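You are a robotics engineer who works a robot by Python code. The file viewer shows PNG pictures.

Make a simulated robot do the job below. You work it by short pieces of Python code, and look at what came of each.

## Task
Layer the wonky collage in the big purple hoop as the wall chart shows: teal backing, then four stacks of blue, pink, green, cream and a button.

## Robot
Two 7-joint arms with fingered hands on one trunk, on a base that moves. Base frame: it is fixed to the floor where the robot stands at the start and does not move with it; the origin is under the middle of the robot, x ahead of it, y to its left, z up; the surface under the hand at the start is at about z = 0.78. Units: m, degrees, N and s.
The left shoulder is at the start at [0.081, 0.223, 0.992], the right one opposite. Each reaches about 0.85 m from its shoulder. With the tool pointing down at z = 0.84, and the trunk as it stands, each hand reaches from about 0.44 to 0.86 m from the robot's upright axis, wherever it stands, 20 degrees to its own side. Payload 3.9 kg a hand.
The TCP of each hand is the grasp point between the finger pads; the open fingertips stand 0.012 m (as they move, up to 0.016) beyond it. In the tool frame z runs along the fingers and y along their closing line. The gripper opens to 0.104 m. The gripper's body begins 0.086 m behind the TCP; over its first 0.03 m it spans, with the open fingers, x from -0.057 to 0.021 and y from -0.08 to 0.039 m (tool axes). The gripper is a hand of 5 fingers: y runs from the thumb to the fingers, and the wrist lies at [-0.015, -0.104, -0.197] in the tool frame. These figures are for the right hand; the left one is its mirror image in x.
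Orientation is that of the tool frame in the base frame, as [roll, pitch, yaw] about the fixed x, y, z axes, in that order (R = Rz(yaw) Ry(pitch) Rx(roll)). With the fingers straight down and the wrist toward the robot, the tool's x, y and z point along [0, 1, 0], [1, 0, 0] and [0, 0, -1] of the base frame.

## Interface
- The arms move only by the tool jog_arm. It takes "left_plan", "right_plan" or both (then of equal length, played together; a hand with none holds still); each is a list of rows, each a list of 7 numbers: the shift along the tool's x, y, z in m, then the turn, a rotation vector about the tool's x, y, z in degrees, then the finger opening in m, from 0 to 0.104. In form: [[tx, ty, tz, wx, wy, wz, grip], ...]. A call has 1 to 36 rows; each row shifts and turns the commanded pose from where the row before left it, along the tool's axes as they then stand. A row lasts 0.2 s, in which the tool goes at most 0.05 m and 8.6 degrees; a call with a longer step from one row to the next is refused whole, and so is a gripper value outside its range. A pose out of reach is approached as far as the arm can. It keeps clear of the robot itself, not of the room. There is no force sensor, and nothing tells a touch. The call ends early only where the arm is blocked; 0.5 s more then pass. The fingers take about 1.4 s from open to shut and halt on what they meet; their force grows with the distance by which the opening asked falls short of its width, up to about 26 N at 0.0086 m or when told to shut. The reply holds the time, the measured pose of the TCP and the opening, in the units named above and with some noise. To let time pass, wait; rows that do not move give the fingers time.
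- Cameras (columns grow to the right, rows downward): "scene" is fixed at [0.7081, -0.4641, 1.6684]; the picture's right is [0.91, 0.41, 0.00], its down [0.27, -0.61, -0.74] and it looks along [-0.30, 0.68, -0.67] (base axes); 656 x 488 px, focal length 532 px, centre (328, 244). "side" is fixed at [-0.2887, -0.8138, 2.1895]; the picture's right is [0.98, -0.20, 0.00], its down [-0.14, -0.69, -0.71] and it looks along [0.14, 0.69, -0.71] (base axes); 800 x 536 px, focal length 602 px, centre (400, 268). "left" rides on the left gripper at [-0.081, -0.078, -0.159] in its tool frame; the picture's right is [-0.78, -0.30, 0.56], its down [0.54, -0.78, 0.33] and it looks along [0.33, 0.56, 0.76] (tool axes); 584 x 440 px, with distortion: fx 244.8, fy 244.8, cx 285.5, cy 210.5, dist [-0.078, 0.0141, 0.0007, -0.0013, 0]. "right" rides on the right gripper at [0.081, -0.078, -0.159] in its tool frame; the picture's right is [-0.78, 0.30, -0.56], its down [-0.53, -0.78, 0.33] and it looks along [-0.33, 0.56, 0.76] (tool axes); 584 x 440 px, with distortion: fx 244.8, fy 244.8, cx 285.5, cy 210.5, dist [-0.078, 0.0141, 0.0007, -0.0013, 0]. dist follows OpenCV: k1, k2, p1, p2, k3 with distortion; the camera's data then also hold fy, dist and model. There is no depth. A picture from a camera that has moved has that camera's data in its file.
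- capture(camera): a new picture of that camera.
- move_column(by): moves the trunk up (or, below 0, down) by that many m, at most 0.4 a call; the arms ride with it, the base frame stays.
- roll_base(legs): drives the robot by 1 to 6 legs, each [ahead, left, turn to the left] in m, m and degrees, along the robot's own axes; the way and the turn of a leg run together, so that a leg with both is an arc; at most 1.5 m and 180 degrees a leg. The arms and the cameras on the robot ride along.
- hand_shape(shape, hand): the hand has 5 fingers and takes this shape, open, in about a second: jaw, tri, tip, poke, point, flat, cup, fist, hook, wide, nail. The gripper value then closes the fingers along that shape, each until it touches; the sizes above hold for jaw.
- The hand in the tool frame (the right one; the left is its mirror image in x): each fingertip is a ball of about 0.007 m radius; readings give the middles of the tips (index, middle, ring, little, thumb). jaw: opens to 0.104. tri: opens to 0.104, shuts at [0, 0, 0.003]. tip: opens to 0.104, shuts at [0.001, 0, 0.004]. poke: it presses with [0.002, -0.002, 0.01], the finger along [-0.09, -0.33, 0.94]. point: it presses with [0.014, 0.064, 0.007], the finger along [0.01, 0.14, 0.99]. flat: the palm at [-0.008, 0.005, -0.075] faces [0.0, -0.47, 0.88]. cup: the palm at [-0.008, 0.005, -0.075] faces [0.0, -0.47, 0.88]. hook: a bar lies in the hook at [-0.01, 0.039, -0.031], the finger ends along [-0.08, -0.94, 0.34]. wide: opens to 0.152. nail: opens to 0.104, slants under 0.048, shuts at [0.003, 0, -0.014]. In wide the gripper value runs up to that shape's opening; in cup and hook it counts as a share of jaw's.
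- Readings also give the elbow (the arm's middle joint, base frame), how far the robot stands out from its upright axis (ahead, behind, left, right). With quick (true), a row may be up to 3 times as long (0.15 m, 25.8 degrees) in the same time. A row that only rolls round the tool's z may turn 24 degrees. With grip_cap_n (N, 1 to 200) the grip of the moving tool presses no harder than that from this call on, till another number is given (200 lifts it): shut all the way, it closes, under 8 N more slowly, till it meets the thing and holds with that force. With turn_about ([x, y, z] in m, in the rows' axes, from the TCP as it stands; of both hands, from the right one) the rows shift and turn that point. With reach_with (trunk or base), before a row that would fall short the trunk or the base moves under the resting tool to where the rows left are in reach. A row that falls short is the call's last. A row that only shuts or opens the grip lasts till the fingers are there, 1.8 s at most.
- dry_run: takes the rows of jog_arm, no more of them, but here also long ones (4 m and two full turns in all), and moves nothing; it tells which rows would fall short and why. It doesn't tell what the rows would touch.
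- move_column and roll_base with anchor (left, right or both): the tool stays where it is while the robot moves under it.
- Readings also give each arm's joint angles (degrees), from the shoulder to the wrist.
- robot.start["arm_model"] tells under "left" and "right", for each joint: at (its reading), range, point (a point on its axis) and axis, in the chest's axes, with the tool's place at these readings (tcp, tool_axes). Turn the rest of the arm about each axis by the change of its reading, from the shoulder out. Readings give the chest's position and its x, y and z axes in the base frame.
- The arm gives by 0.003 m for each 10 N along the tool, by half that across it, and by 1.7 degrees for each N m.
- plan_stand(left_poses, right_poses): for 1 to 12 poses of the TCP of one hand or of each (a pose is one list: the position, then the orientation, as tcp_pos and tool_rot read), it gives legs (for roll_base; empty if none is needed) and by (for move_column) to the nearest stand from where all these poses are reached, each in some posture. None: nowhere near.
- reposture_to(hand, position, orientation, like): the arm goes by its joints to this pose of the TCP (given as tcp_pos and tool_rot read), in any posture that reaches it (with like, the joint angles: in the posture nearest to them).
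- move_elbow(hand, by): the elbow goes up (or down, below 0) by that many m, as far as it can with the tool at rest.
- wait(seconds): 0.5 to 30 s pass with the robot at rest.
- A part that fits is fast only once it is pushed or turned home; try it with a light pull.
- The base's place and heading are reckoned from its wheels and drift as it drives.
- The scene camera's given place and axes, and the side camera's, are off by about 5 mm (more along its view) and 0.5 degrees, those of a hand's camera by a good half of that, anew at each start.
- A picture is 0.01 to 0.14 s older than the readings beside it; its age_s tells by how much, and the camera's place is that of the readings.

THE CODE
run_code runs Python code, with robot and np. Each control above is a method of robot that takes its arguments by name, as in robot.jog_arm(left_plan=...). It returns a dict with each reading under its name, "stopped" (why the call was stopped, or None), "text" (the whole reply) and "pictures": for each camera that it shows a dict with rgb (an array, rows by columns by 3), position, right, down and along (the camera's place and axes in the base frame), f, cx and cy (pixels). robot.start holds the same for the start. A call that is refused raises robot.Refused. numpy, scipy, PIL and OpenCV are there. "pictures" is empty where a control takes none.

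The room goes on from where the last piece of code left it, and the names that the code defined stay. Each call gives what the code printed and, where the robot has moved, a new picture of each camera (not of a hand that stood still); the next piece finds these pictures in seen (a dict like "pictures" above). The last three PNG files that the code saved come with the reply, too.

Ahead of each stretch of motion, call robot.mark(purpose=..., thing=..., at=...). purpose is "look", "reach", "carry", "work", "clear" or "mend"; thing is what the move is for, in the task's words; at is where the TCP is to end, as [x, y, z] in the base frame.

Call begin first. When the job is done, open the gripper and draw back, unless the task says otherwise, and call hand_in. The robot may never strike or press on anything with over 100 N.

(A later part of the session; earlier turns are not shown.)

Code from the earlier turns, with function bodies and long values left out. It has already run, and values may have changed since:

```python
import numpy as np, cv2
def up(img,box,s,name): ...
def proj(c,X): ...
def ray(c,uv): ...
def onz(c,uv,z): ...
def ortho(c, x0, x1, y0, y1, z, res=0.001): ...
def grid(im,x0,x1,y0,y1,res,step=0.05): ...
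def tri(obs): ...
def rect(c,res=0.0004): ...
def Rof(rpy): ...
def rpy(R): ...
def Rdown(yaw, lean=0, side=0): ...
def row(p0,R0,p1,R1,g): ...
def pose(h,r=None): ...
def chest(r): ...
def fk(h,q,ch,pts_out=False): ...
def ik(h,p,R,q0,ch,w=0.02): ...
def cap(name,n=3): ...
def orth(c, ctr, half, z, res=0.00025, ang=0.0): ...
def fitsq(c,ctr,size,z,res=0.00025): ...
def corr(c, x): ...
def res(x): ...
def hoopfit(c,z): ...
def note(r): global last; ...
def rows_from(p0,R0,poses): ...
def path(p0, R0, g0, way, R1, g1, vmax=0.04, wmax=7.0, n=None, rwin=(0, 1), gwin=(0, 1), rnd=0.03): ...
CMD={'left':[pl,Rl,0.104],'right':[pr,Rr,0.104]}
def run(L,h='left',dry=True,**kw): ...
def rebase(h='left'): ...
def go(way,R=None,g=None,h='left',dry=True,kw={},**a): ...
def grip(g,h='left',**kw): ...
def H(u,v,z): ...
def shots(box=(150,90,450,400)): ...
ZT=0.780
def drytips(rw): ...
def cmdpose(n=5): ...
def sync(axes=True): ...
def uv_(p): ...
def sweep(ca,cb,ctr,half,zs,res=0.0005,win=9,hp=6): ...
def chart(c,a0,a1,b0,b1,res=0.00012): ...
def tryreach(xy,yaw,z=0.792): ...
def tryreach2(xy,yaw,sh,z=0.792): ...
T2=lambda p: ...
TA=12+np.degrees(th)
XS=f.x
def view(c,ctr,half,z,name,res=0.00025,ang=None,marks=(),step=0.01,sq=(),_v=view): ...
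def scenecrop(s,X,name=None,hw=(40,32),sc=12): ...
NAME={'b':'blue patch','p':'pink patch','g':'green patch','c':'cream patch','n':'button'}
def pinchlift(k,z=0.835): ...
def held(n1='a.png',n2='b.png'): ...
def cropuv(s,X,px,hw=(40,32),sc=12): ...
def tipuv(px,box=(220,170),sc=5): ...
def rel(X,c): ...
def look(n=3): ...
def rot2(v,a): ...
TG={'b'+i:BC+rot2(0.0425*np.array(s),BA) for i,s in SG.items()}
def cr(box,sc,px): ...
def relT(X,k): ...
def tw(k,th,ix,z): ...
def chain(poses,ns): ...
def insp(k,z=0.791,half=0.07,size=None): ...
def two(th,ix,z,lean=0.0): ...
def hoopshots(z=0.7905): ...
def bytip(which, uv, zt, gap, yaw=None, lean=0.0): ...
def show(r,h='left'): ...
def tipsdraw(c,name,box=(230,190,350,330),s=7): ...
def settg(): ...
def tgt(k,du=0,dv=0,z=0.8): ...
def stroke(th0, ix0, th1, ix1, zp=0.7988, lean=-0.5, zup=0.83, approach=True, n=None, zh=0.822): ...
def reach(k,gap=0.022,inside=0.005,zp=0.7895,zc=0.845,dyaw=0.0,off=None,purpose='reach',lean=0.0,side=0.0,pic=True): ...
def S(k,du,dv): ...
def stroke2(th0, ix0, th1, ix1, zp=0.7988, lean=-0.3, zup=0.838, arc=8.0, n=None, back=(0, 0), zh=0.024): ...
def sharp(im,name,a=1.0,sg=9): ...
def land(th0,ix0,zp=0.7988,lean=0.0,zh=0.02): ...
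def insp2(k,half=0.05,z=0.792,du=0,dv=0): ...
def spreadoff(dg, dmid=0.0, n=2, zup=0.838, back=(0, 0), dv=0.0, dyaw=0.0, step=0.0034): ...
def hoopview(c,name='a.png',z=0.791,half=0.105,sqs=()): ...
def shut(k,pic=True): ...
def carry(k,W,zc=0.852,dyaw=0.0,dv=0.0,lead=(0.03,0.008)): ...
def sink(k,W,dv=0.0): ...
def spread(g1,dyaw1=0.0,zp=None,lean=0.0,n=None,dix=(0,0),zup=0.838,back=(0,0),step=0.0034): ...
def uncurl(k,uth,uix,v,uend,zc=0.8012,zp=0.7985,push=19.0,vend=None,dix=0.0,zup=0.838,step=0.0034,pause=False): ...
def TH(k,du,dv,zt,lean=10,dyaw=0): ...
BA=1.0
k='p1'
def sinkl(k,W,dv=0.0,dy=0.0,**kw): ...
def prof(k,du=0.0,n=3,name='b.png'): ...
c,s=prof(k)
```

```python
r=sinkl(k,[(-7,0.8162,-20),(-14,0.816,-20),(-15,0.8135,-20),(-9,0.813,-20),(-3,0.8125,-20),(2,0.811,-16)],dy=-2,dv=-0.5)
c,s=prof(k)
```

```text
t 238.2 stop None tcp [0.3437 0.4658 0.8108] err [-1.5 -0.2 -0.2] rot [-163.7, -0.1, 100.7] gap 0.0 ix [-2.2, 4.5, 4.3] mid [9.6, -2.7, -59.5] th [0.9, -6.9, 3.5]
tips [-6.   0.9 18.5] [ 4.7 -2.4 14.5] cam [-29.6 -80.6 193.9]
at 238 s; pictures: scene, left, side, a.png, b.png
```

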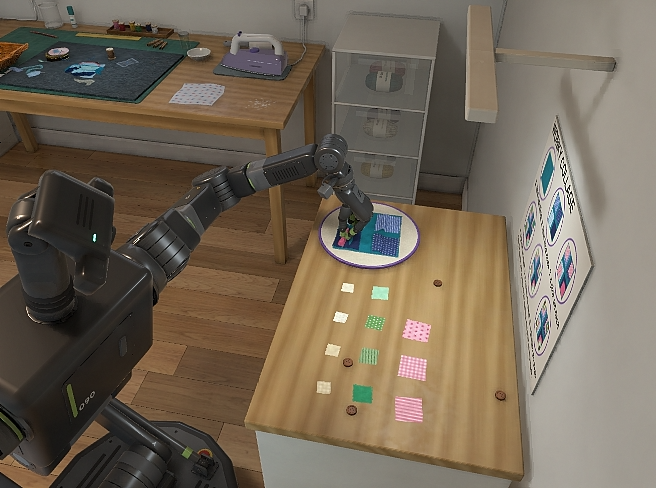

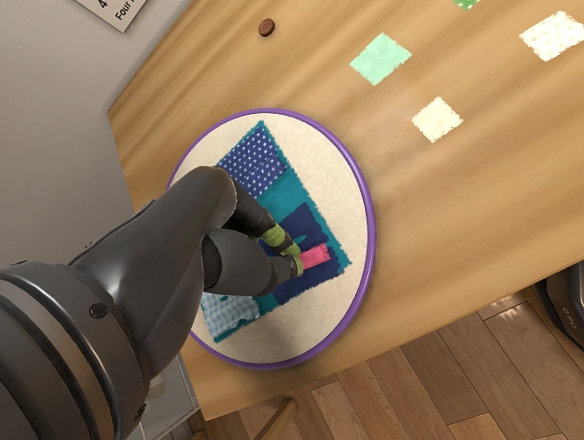

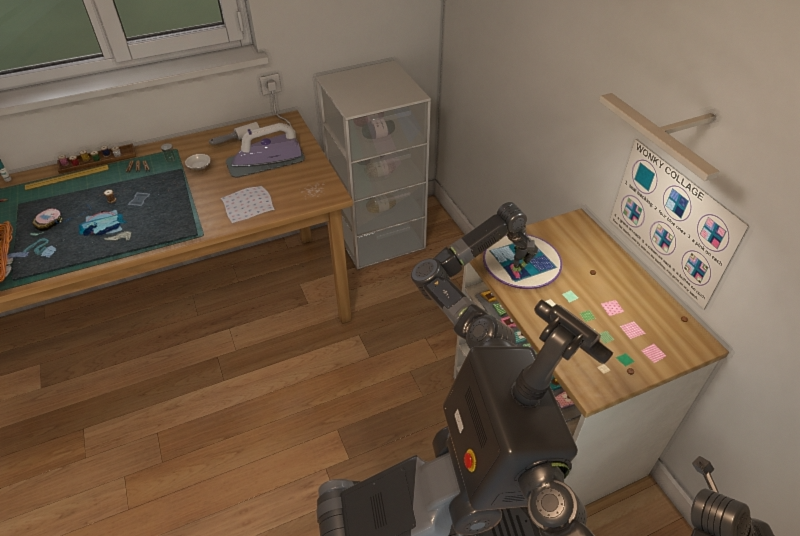

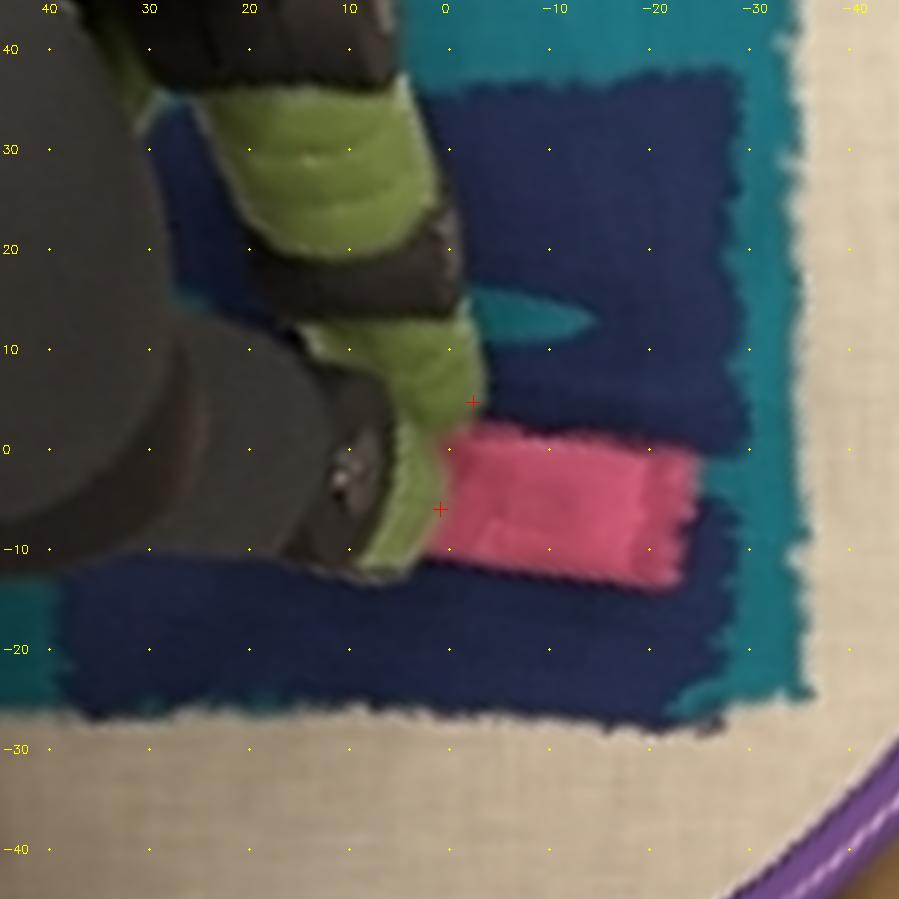

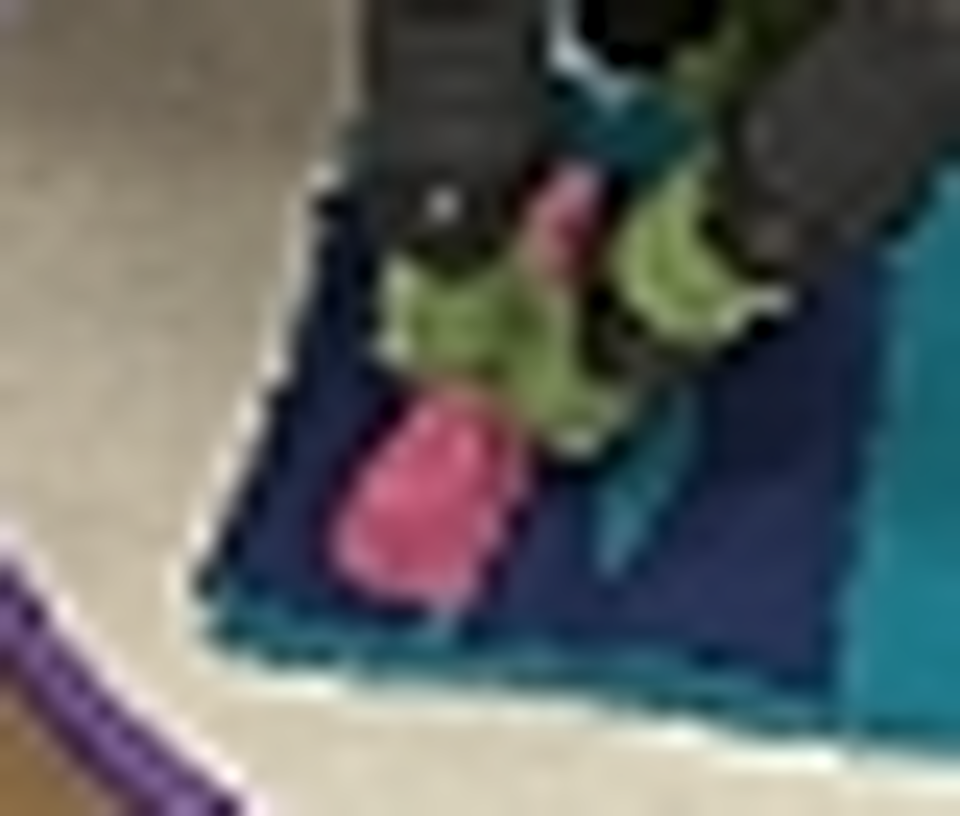

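```python
p,R,g=CMD['left']; X=np.array([0.545,0.385,0.832])
robot.mark(purpose='mend',thing='pink patch, let it open out on the table',at=[float(v) for v in X])
r=go([p+[-0.004,0,0.028],[0.46,0.425,0.845],X],Rdown(90+TA),0.0,vmax=0.04,rwin=(0.05,0.8))
c=look(1); tipsdraw(c,'a.png',box=(240,190,380,330),s=6); s=cap('scene',2); scenecrop(s,c['tcp']-[0,0,0.012],'b.png',hw=(20,17),sc=24)
c2=look(1); view(c2,H(*TG['p1'],0),0.06,0.792,'c.png',res=0.00015)
```

```text
t 240.7 stop None tcp [0.545  0.3848 0.8297] err [ 0.  -0.2 -2.3] rot [-179.8, 0.2, 101.6] gap 0.0 ix [-2.2, 4.5, 4.3] mid [9.6, -2.7, -59.5] th [0.9, -6.9, 3.5]
at 243 s; pictures: scene, left, side, a.png, b.png, c.png
```

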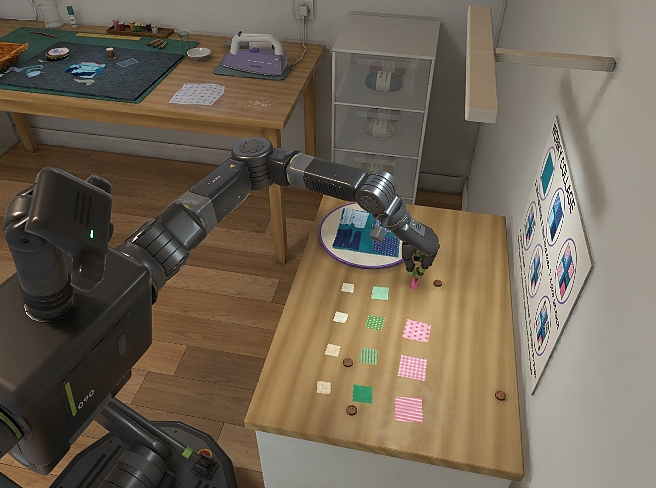

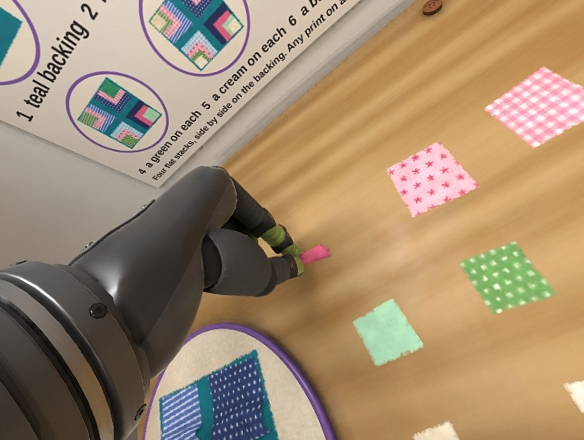

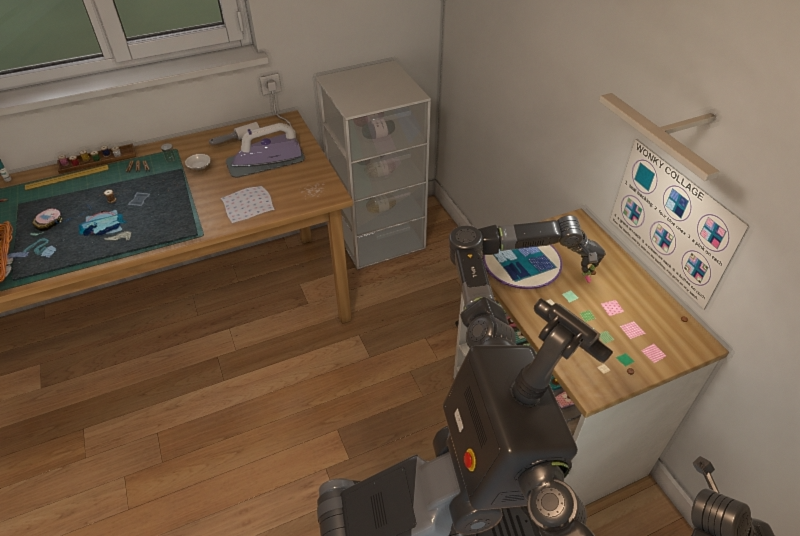

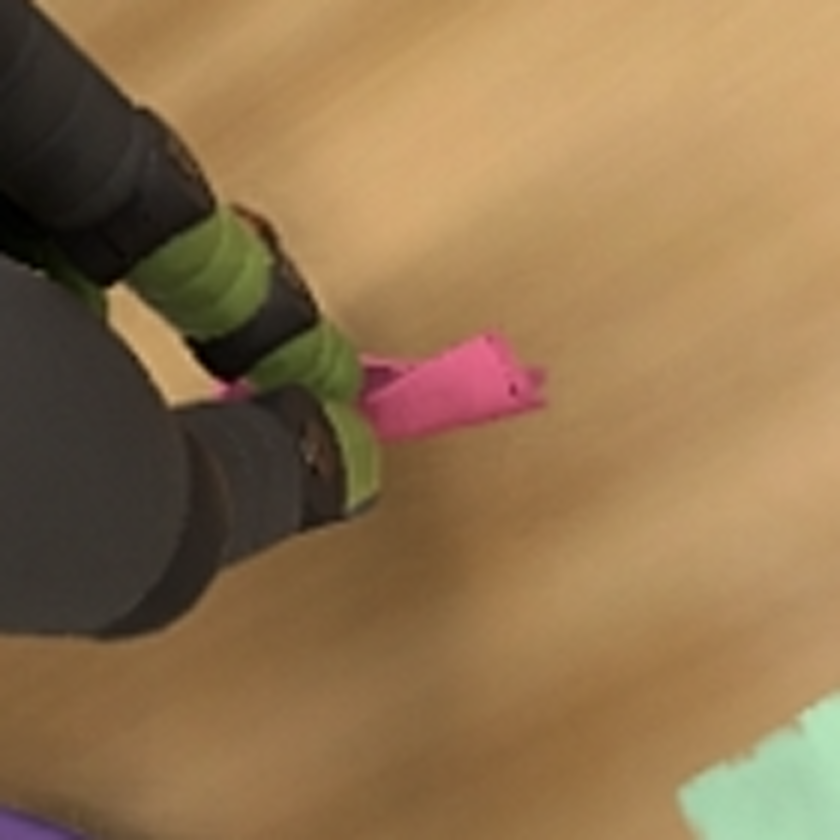

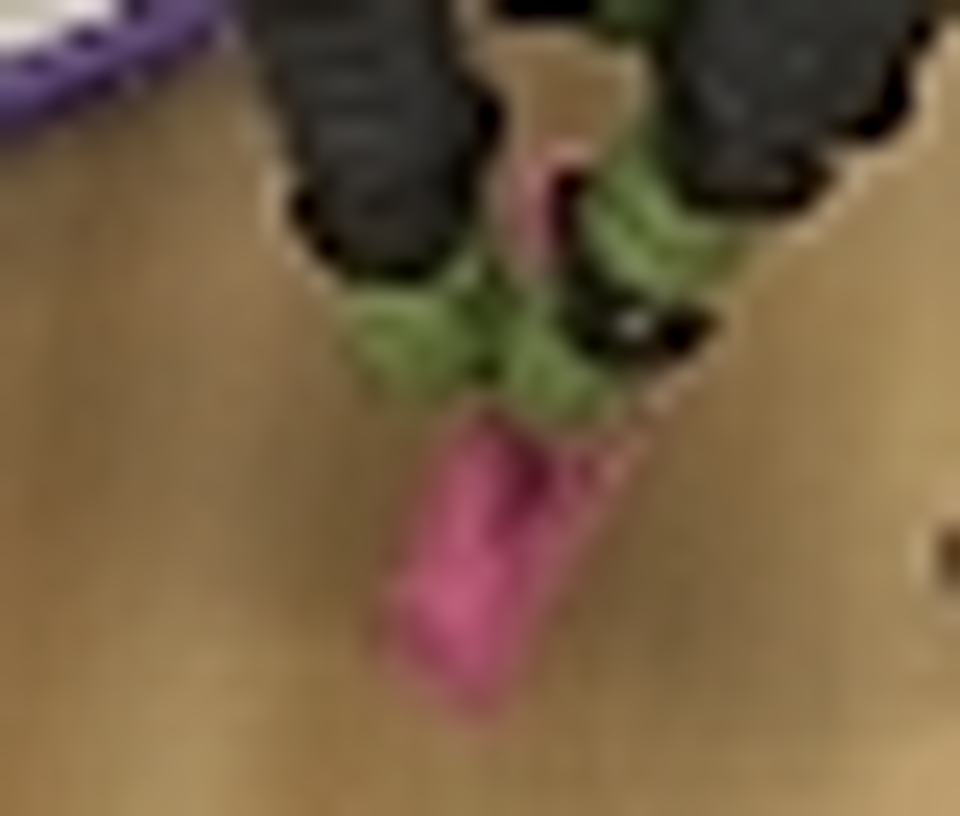

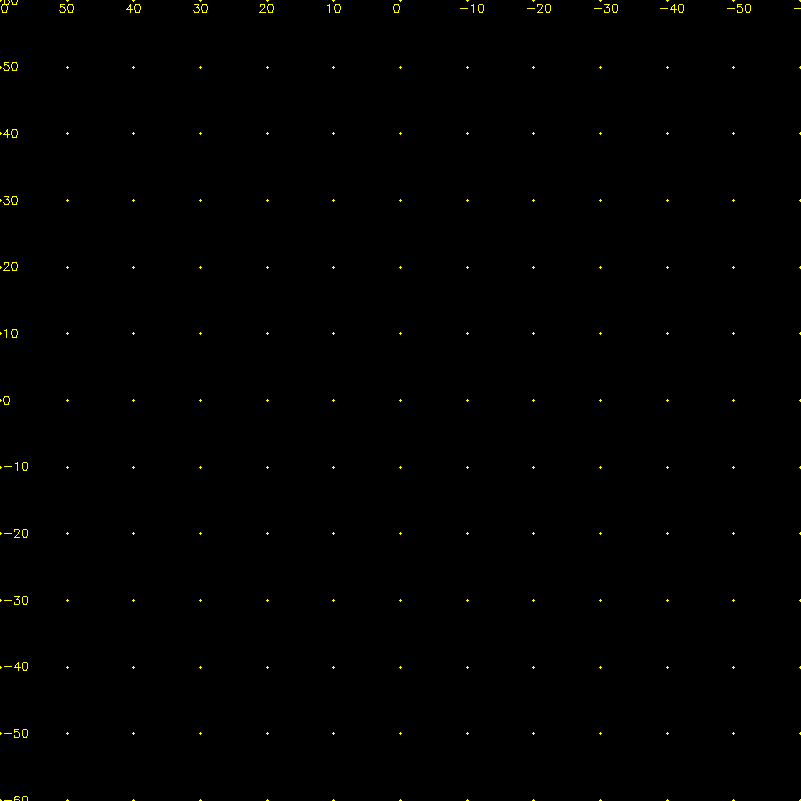

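```python
p,R,g=CMD['left']
r=run([(p,R,0.03),(p,R,0.03)],dry=False,grip_cap_n=200)
def tview(X,half=0.045,z=ZT+0.001):
    c=look(3); s=cap('scene',4); view(c,X,half,z,'a.png',res=half/440,marks=[c['tcp']]); scenecrop(s,np.r_[X[:2],0.785],'b.png',hw=(20,17),sc=24); return c,s
c,s=tview(p)
```

```text
t 244.4 stop None tcp [0.5449 0.3848 0.8297] err [-0.1 -0.2 -2.3] rot [-179.9, 0.2, 101.6] gap 0.0317 ix [-0.3, 23.6, 3.6] mid [7.8, -3.7, -46.0] th [0.2, -23.2, 3.8]
at 244 s; pictures: scene, left, side, a.png, b.png
```

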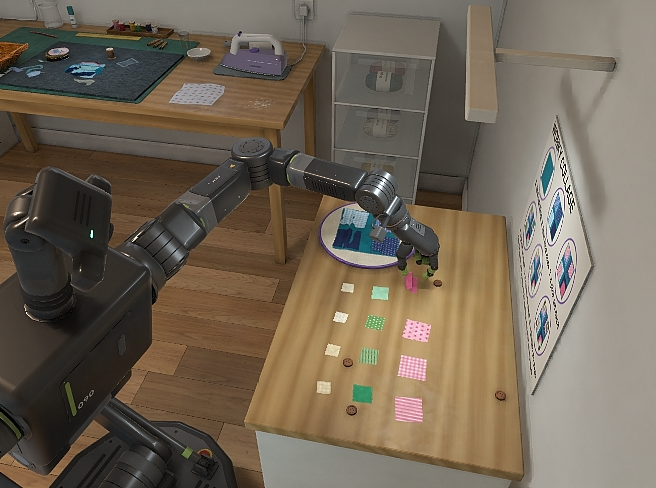

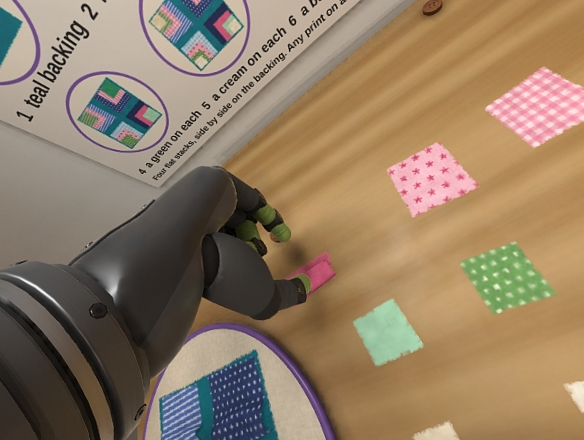

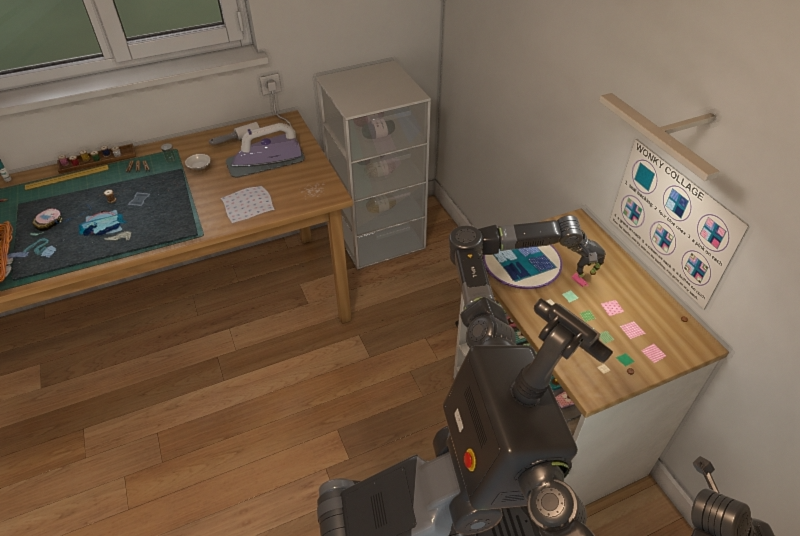

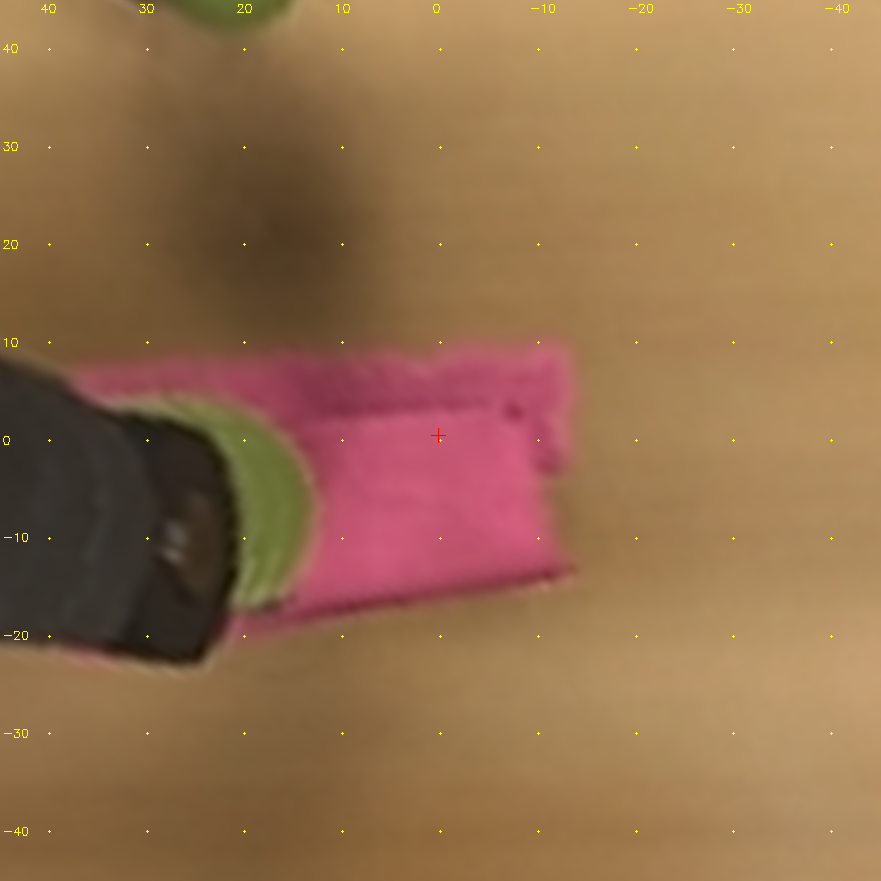

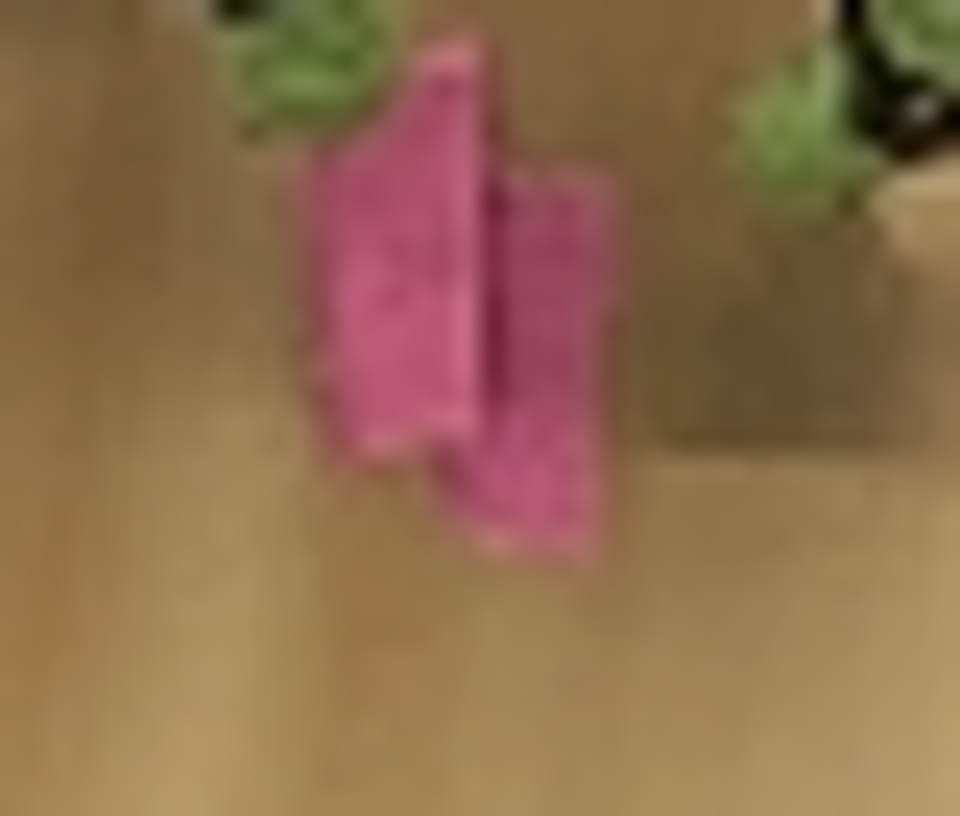

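```python
O=uv_(p)   # hoop coordinates of the view's centre
robot.mark(purpose='mend',thing='pink patch, pull it open',at=[float(p[0]),float(p[1]+0.012),0.792])
p0,R0,g0=two(O+[-12.5,11.2],O+[5.7,12.8],0.7885,-1.0)
L=[(p0+[0,0,0.036],R0,g0),(p0+[0,0,0.028],R0,g0),(p0+[0,0,0.02],R0,g0),(p0+[0,0,0.012],R0,g0),(p0+[0,0,0.005],R0,g0),(p0,R0,g0)]
L[0]=(p*0.5+p0*0.5+[0,0,0.018],R0,g0)
r=run(L,grip_cap_n=200)
X=np.array(H(*(O+[-2,12])/1000,0.78)); c,s=tview(X); print(uv_(c['tcp']+c['R']@c['tips'][4])-uv_(X),uv_(c['tcp']+c['R']@c['tips'][0])-uv_(X))
```

```text
t 246.1 stop None tcp [0.5388 0.3958 0.7912] err [-0.4 -0.2  2.7] rot [-179.3, 0.2, 106.6] gap 0.0056 ix [-1.4, 7.0, 2.9] mid [7.8, -3.7, -51.2] th [-0.7, -6.0, 1.9]
[-7.7 -1. ] [ 5.3 -0.6]
at 246 s; pictures: scene, left, side, a.png, b.png
```

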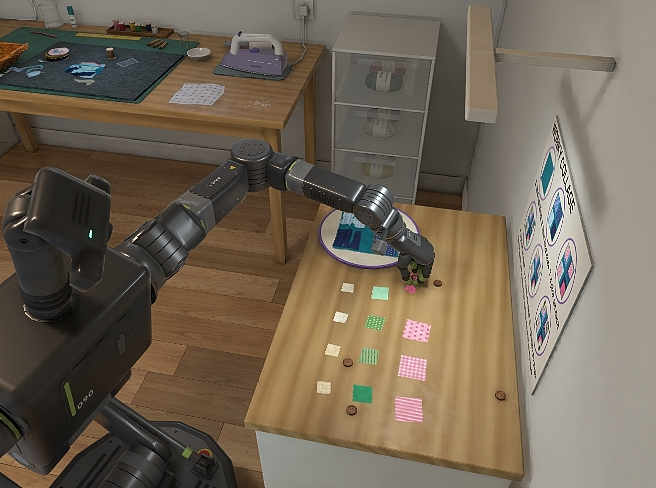

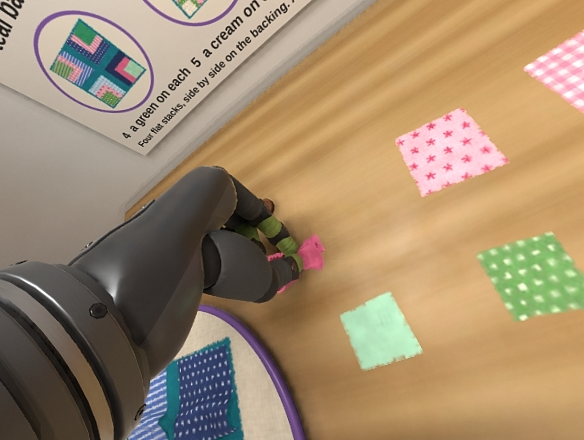

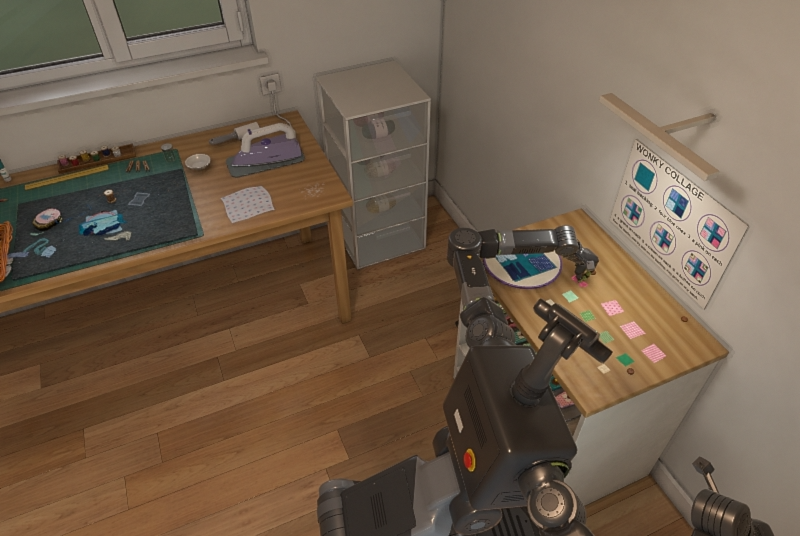

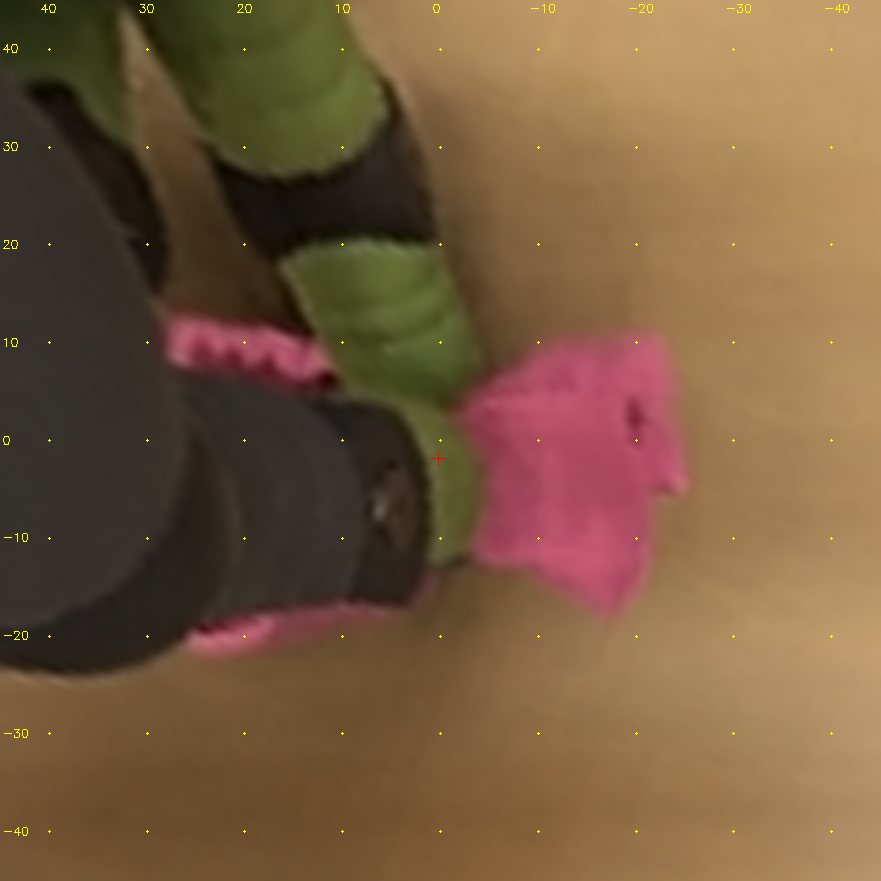

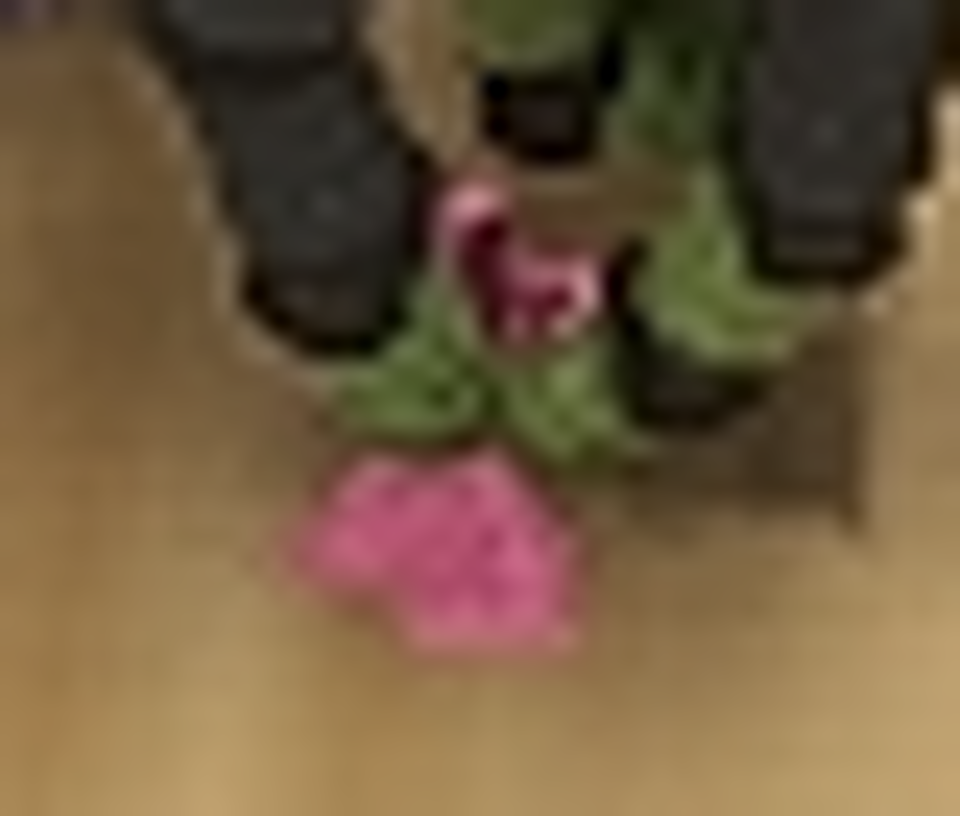

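```python
p,R,g=CMD['left']
r=run([(p,R,0.009),(p,R,0.015)],dry=False,grip_cap_n=200)
c,s=tview(X); print(uv_(c['tcp']+c['R']@c['tips'][4])-uv_(X),uv_(c['tcp']+c['R']@c['tips'][0])-uv_(X))
```

```text
t 247.3 stop None tcp [0.5394 0.3952 0.7924] err [ 0.2 -0.8  3.9] rot [-179.3, 0.4, 106.6] gap 0.0168 ix [-0.9, 13.1, 3.9] mid [8.1, -4.3, -48.1] th [-0.2, -18.0, 3.6]
[-19.7  -2.8] [11.3 -0.9]
at 247 s; pictures: scene, left, side, a.png, b.png
```

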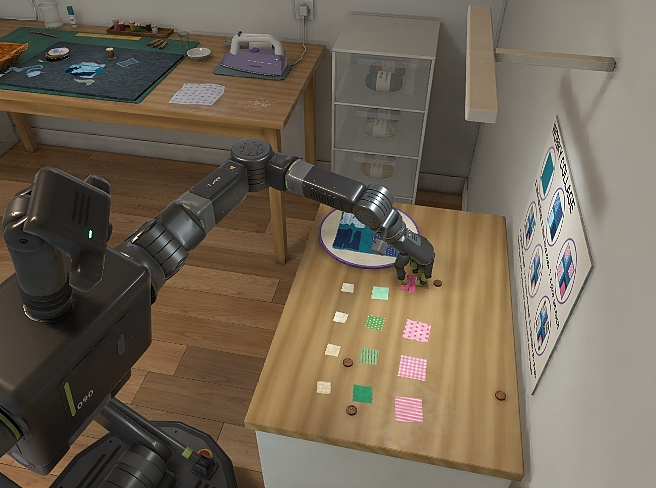

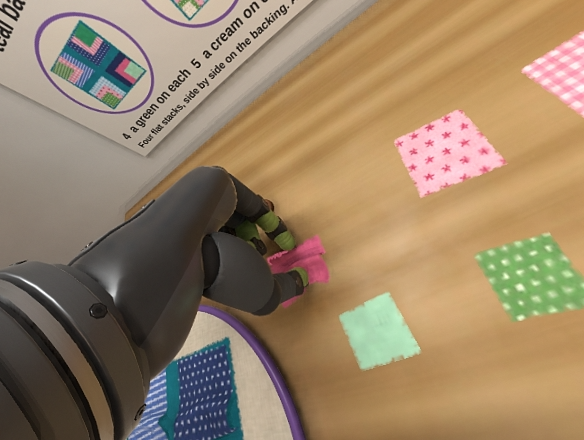

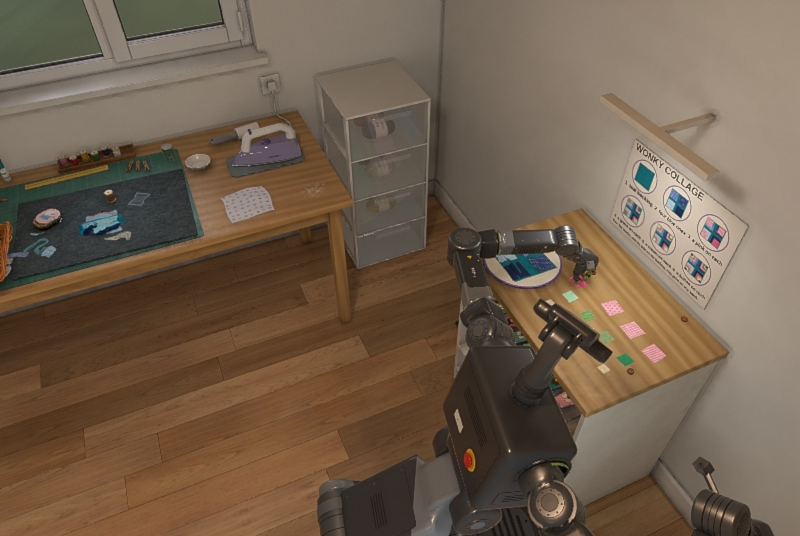

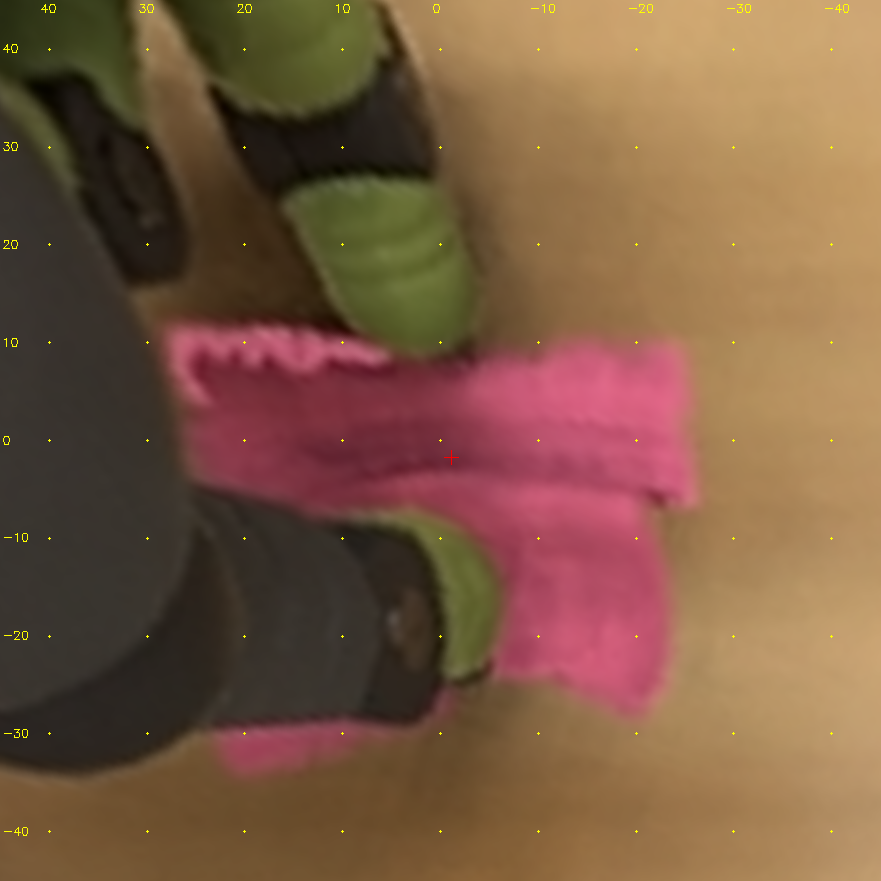

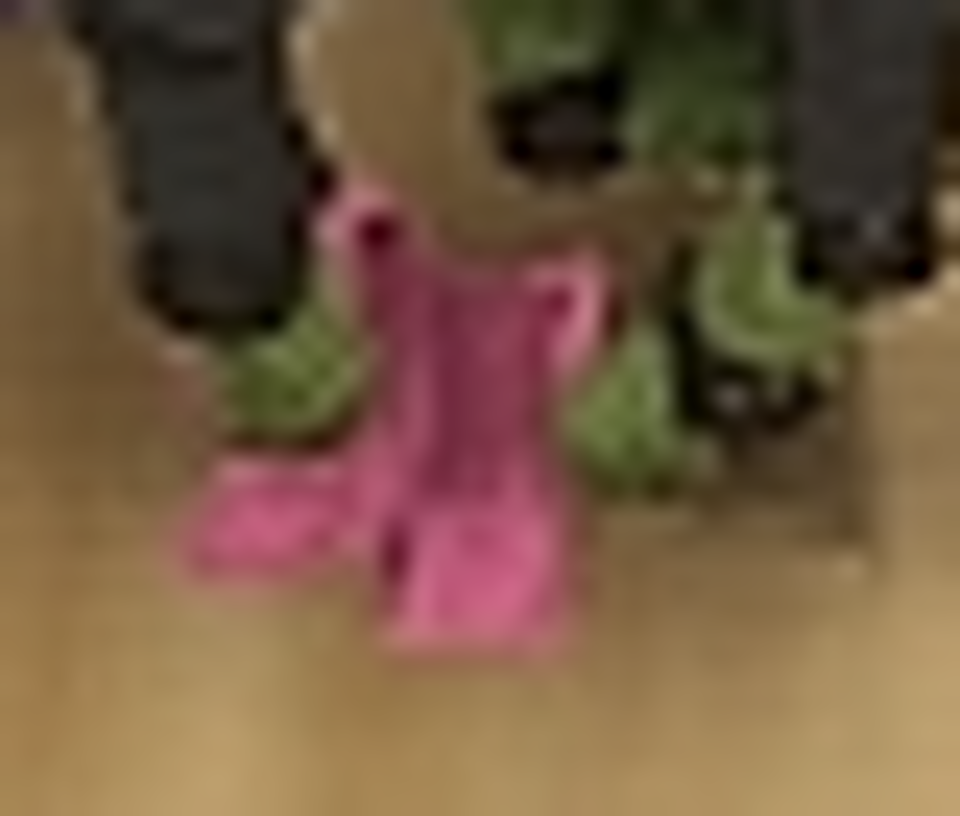

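```python
OX=uv_(X); p,R,g=CMD['left']
p0,R0,g0=two(OX+[-18.5,-1.0],OX+[4,0.5],0.7885,-1.0)
L=[(p+[0,0,0.008],R,0.0185),(p0+[0,0,0.018],R0,0.0185),(p0+[0,0,0.021],R0,0.003),(p0+[0,0,0.021],R0,0.003),(p0+[0,0,0.018],R0,g0),(p0+[0,0,0.011],R0,g0),(p0+[0,0,0.005],R0,g0),(p0,R0,g0),(p0,R0,g0)]
L+=[(p0,R0,0.0145),(p0,R0,0.021),(p0,R0,0.027)]
r=run(L,grip_cap_n=200)
c,s=tview(X); print(uv_(c['tcp']+c['R']@c['tips'][4])-uv_(X),uv_(c['tcp']+c['R']@c['tips'][0])-uv_(X))
```

```text
t 250.6 stop None tcp [0.5357 0.3947 0.7905] err [2.2 0.1 2. ] rot [-179.6, 0.2, 105.5] gap 0.025 ix [-0.7, 12.7, 2.0] mid [7.8, -3.3, -49.5] th [-1.1, -11.0, 1.0]
[-16.5  -2.5] [ 7.1 -0.6]
at 251 s; pictures: scene, left, side, a.png, b.png
```

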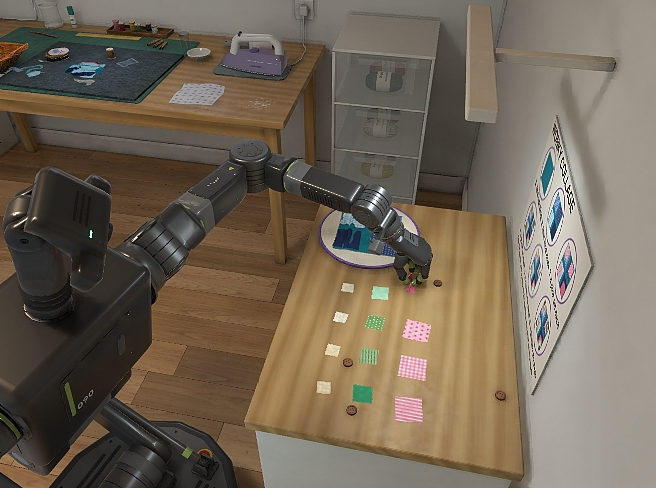

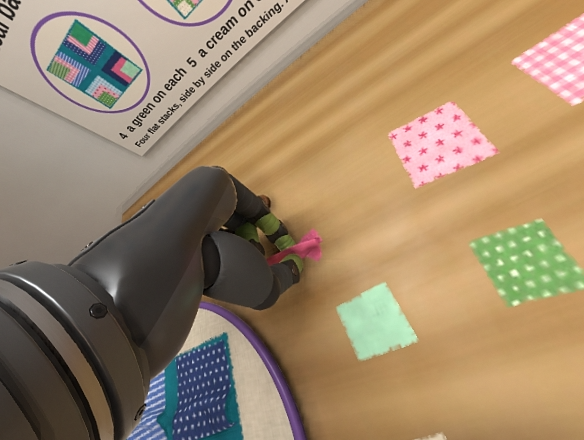

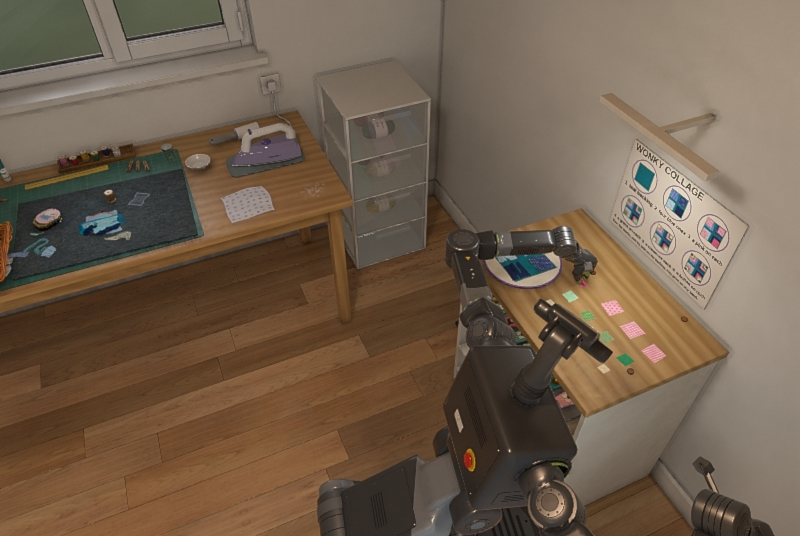

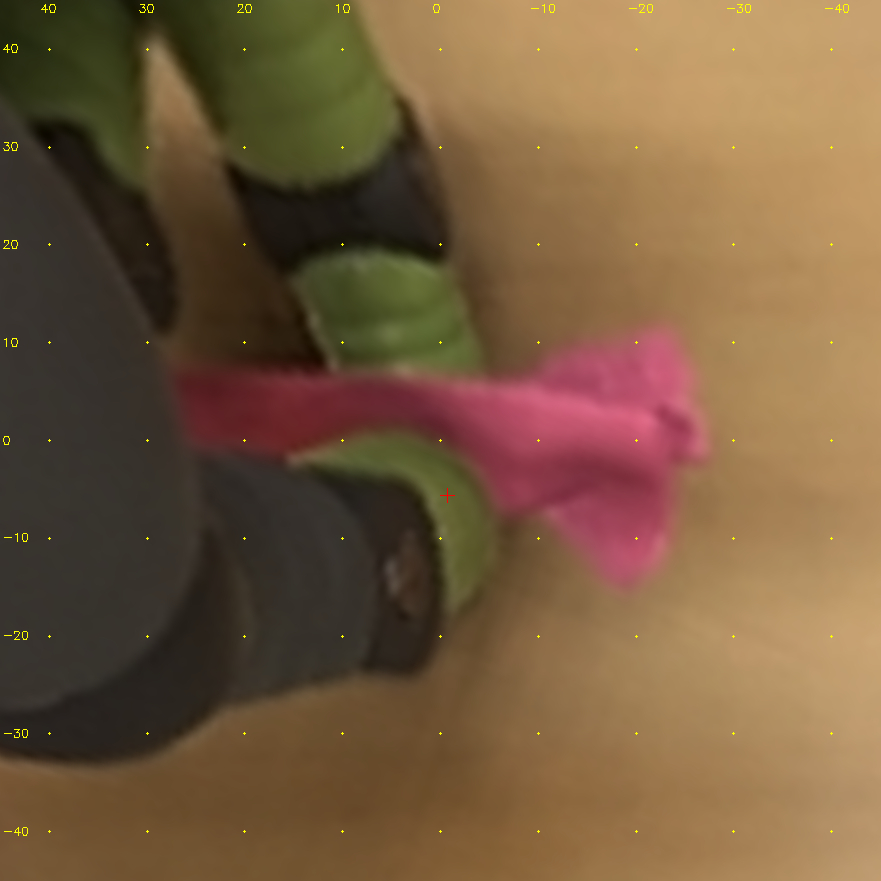

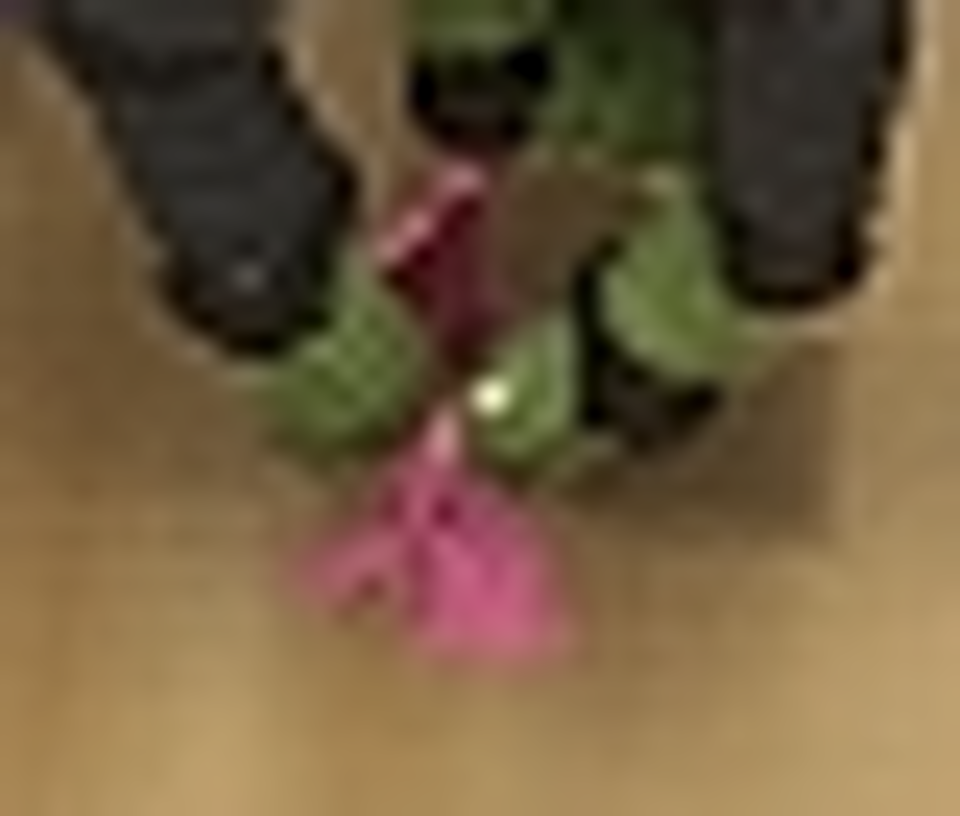

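```python
p,R,g=CMD['left']
r=run([(p+[0,0,0.003],R,0.034),(p+[0,0,0.012],R,0.04),(p+[0,0,0.026],R,0.044)],dry=False,grip_cap_n=200)
c,s=tview(X)
```

```text
t 252.3 stop None tcp [0.5342 0.3961 0.8142] err [ 0.7  1.5 -0.3] rot [-179.0, 0.4, 105.6] gap 0.0423 ix [0.4, 28.8, 4.0] mid [8.6, -3.7, -47.8] th [0.1, -28.7, 2.7]
at 252 s; pictures: scene, left, side, a.png, b.png
```

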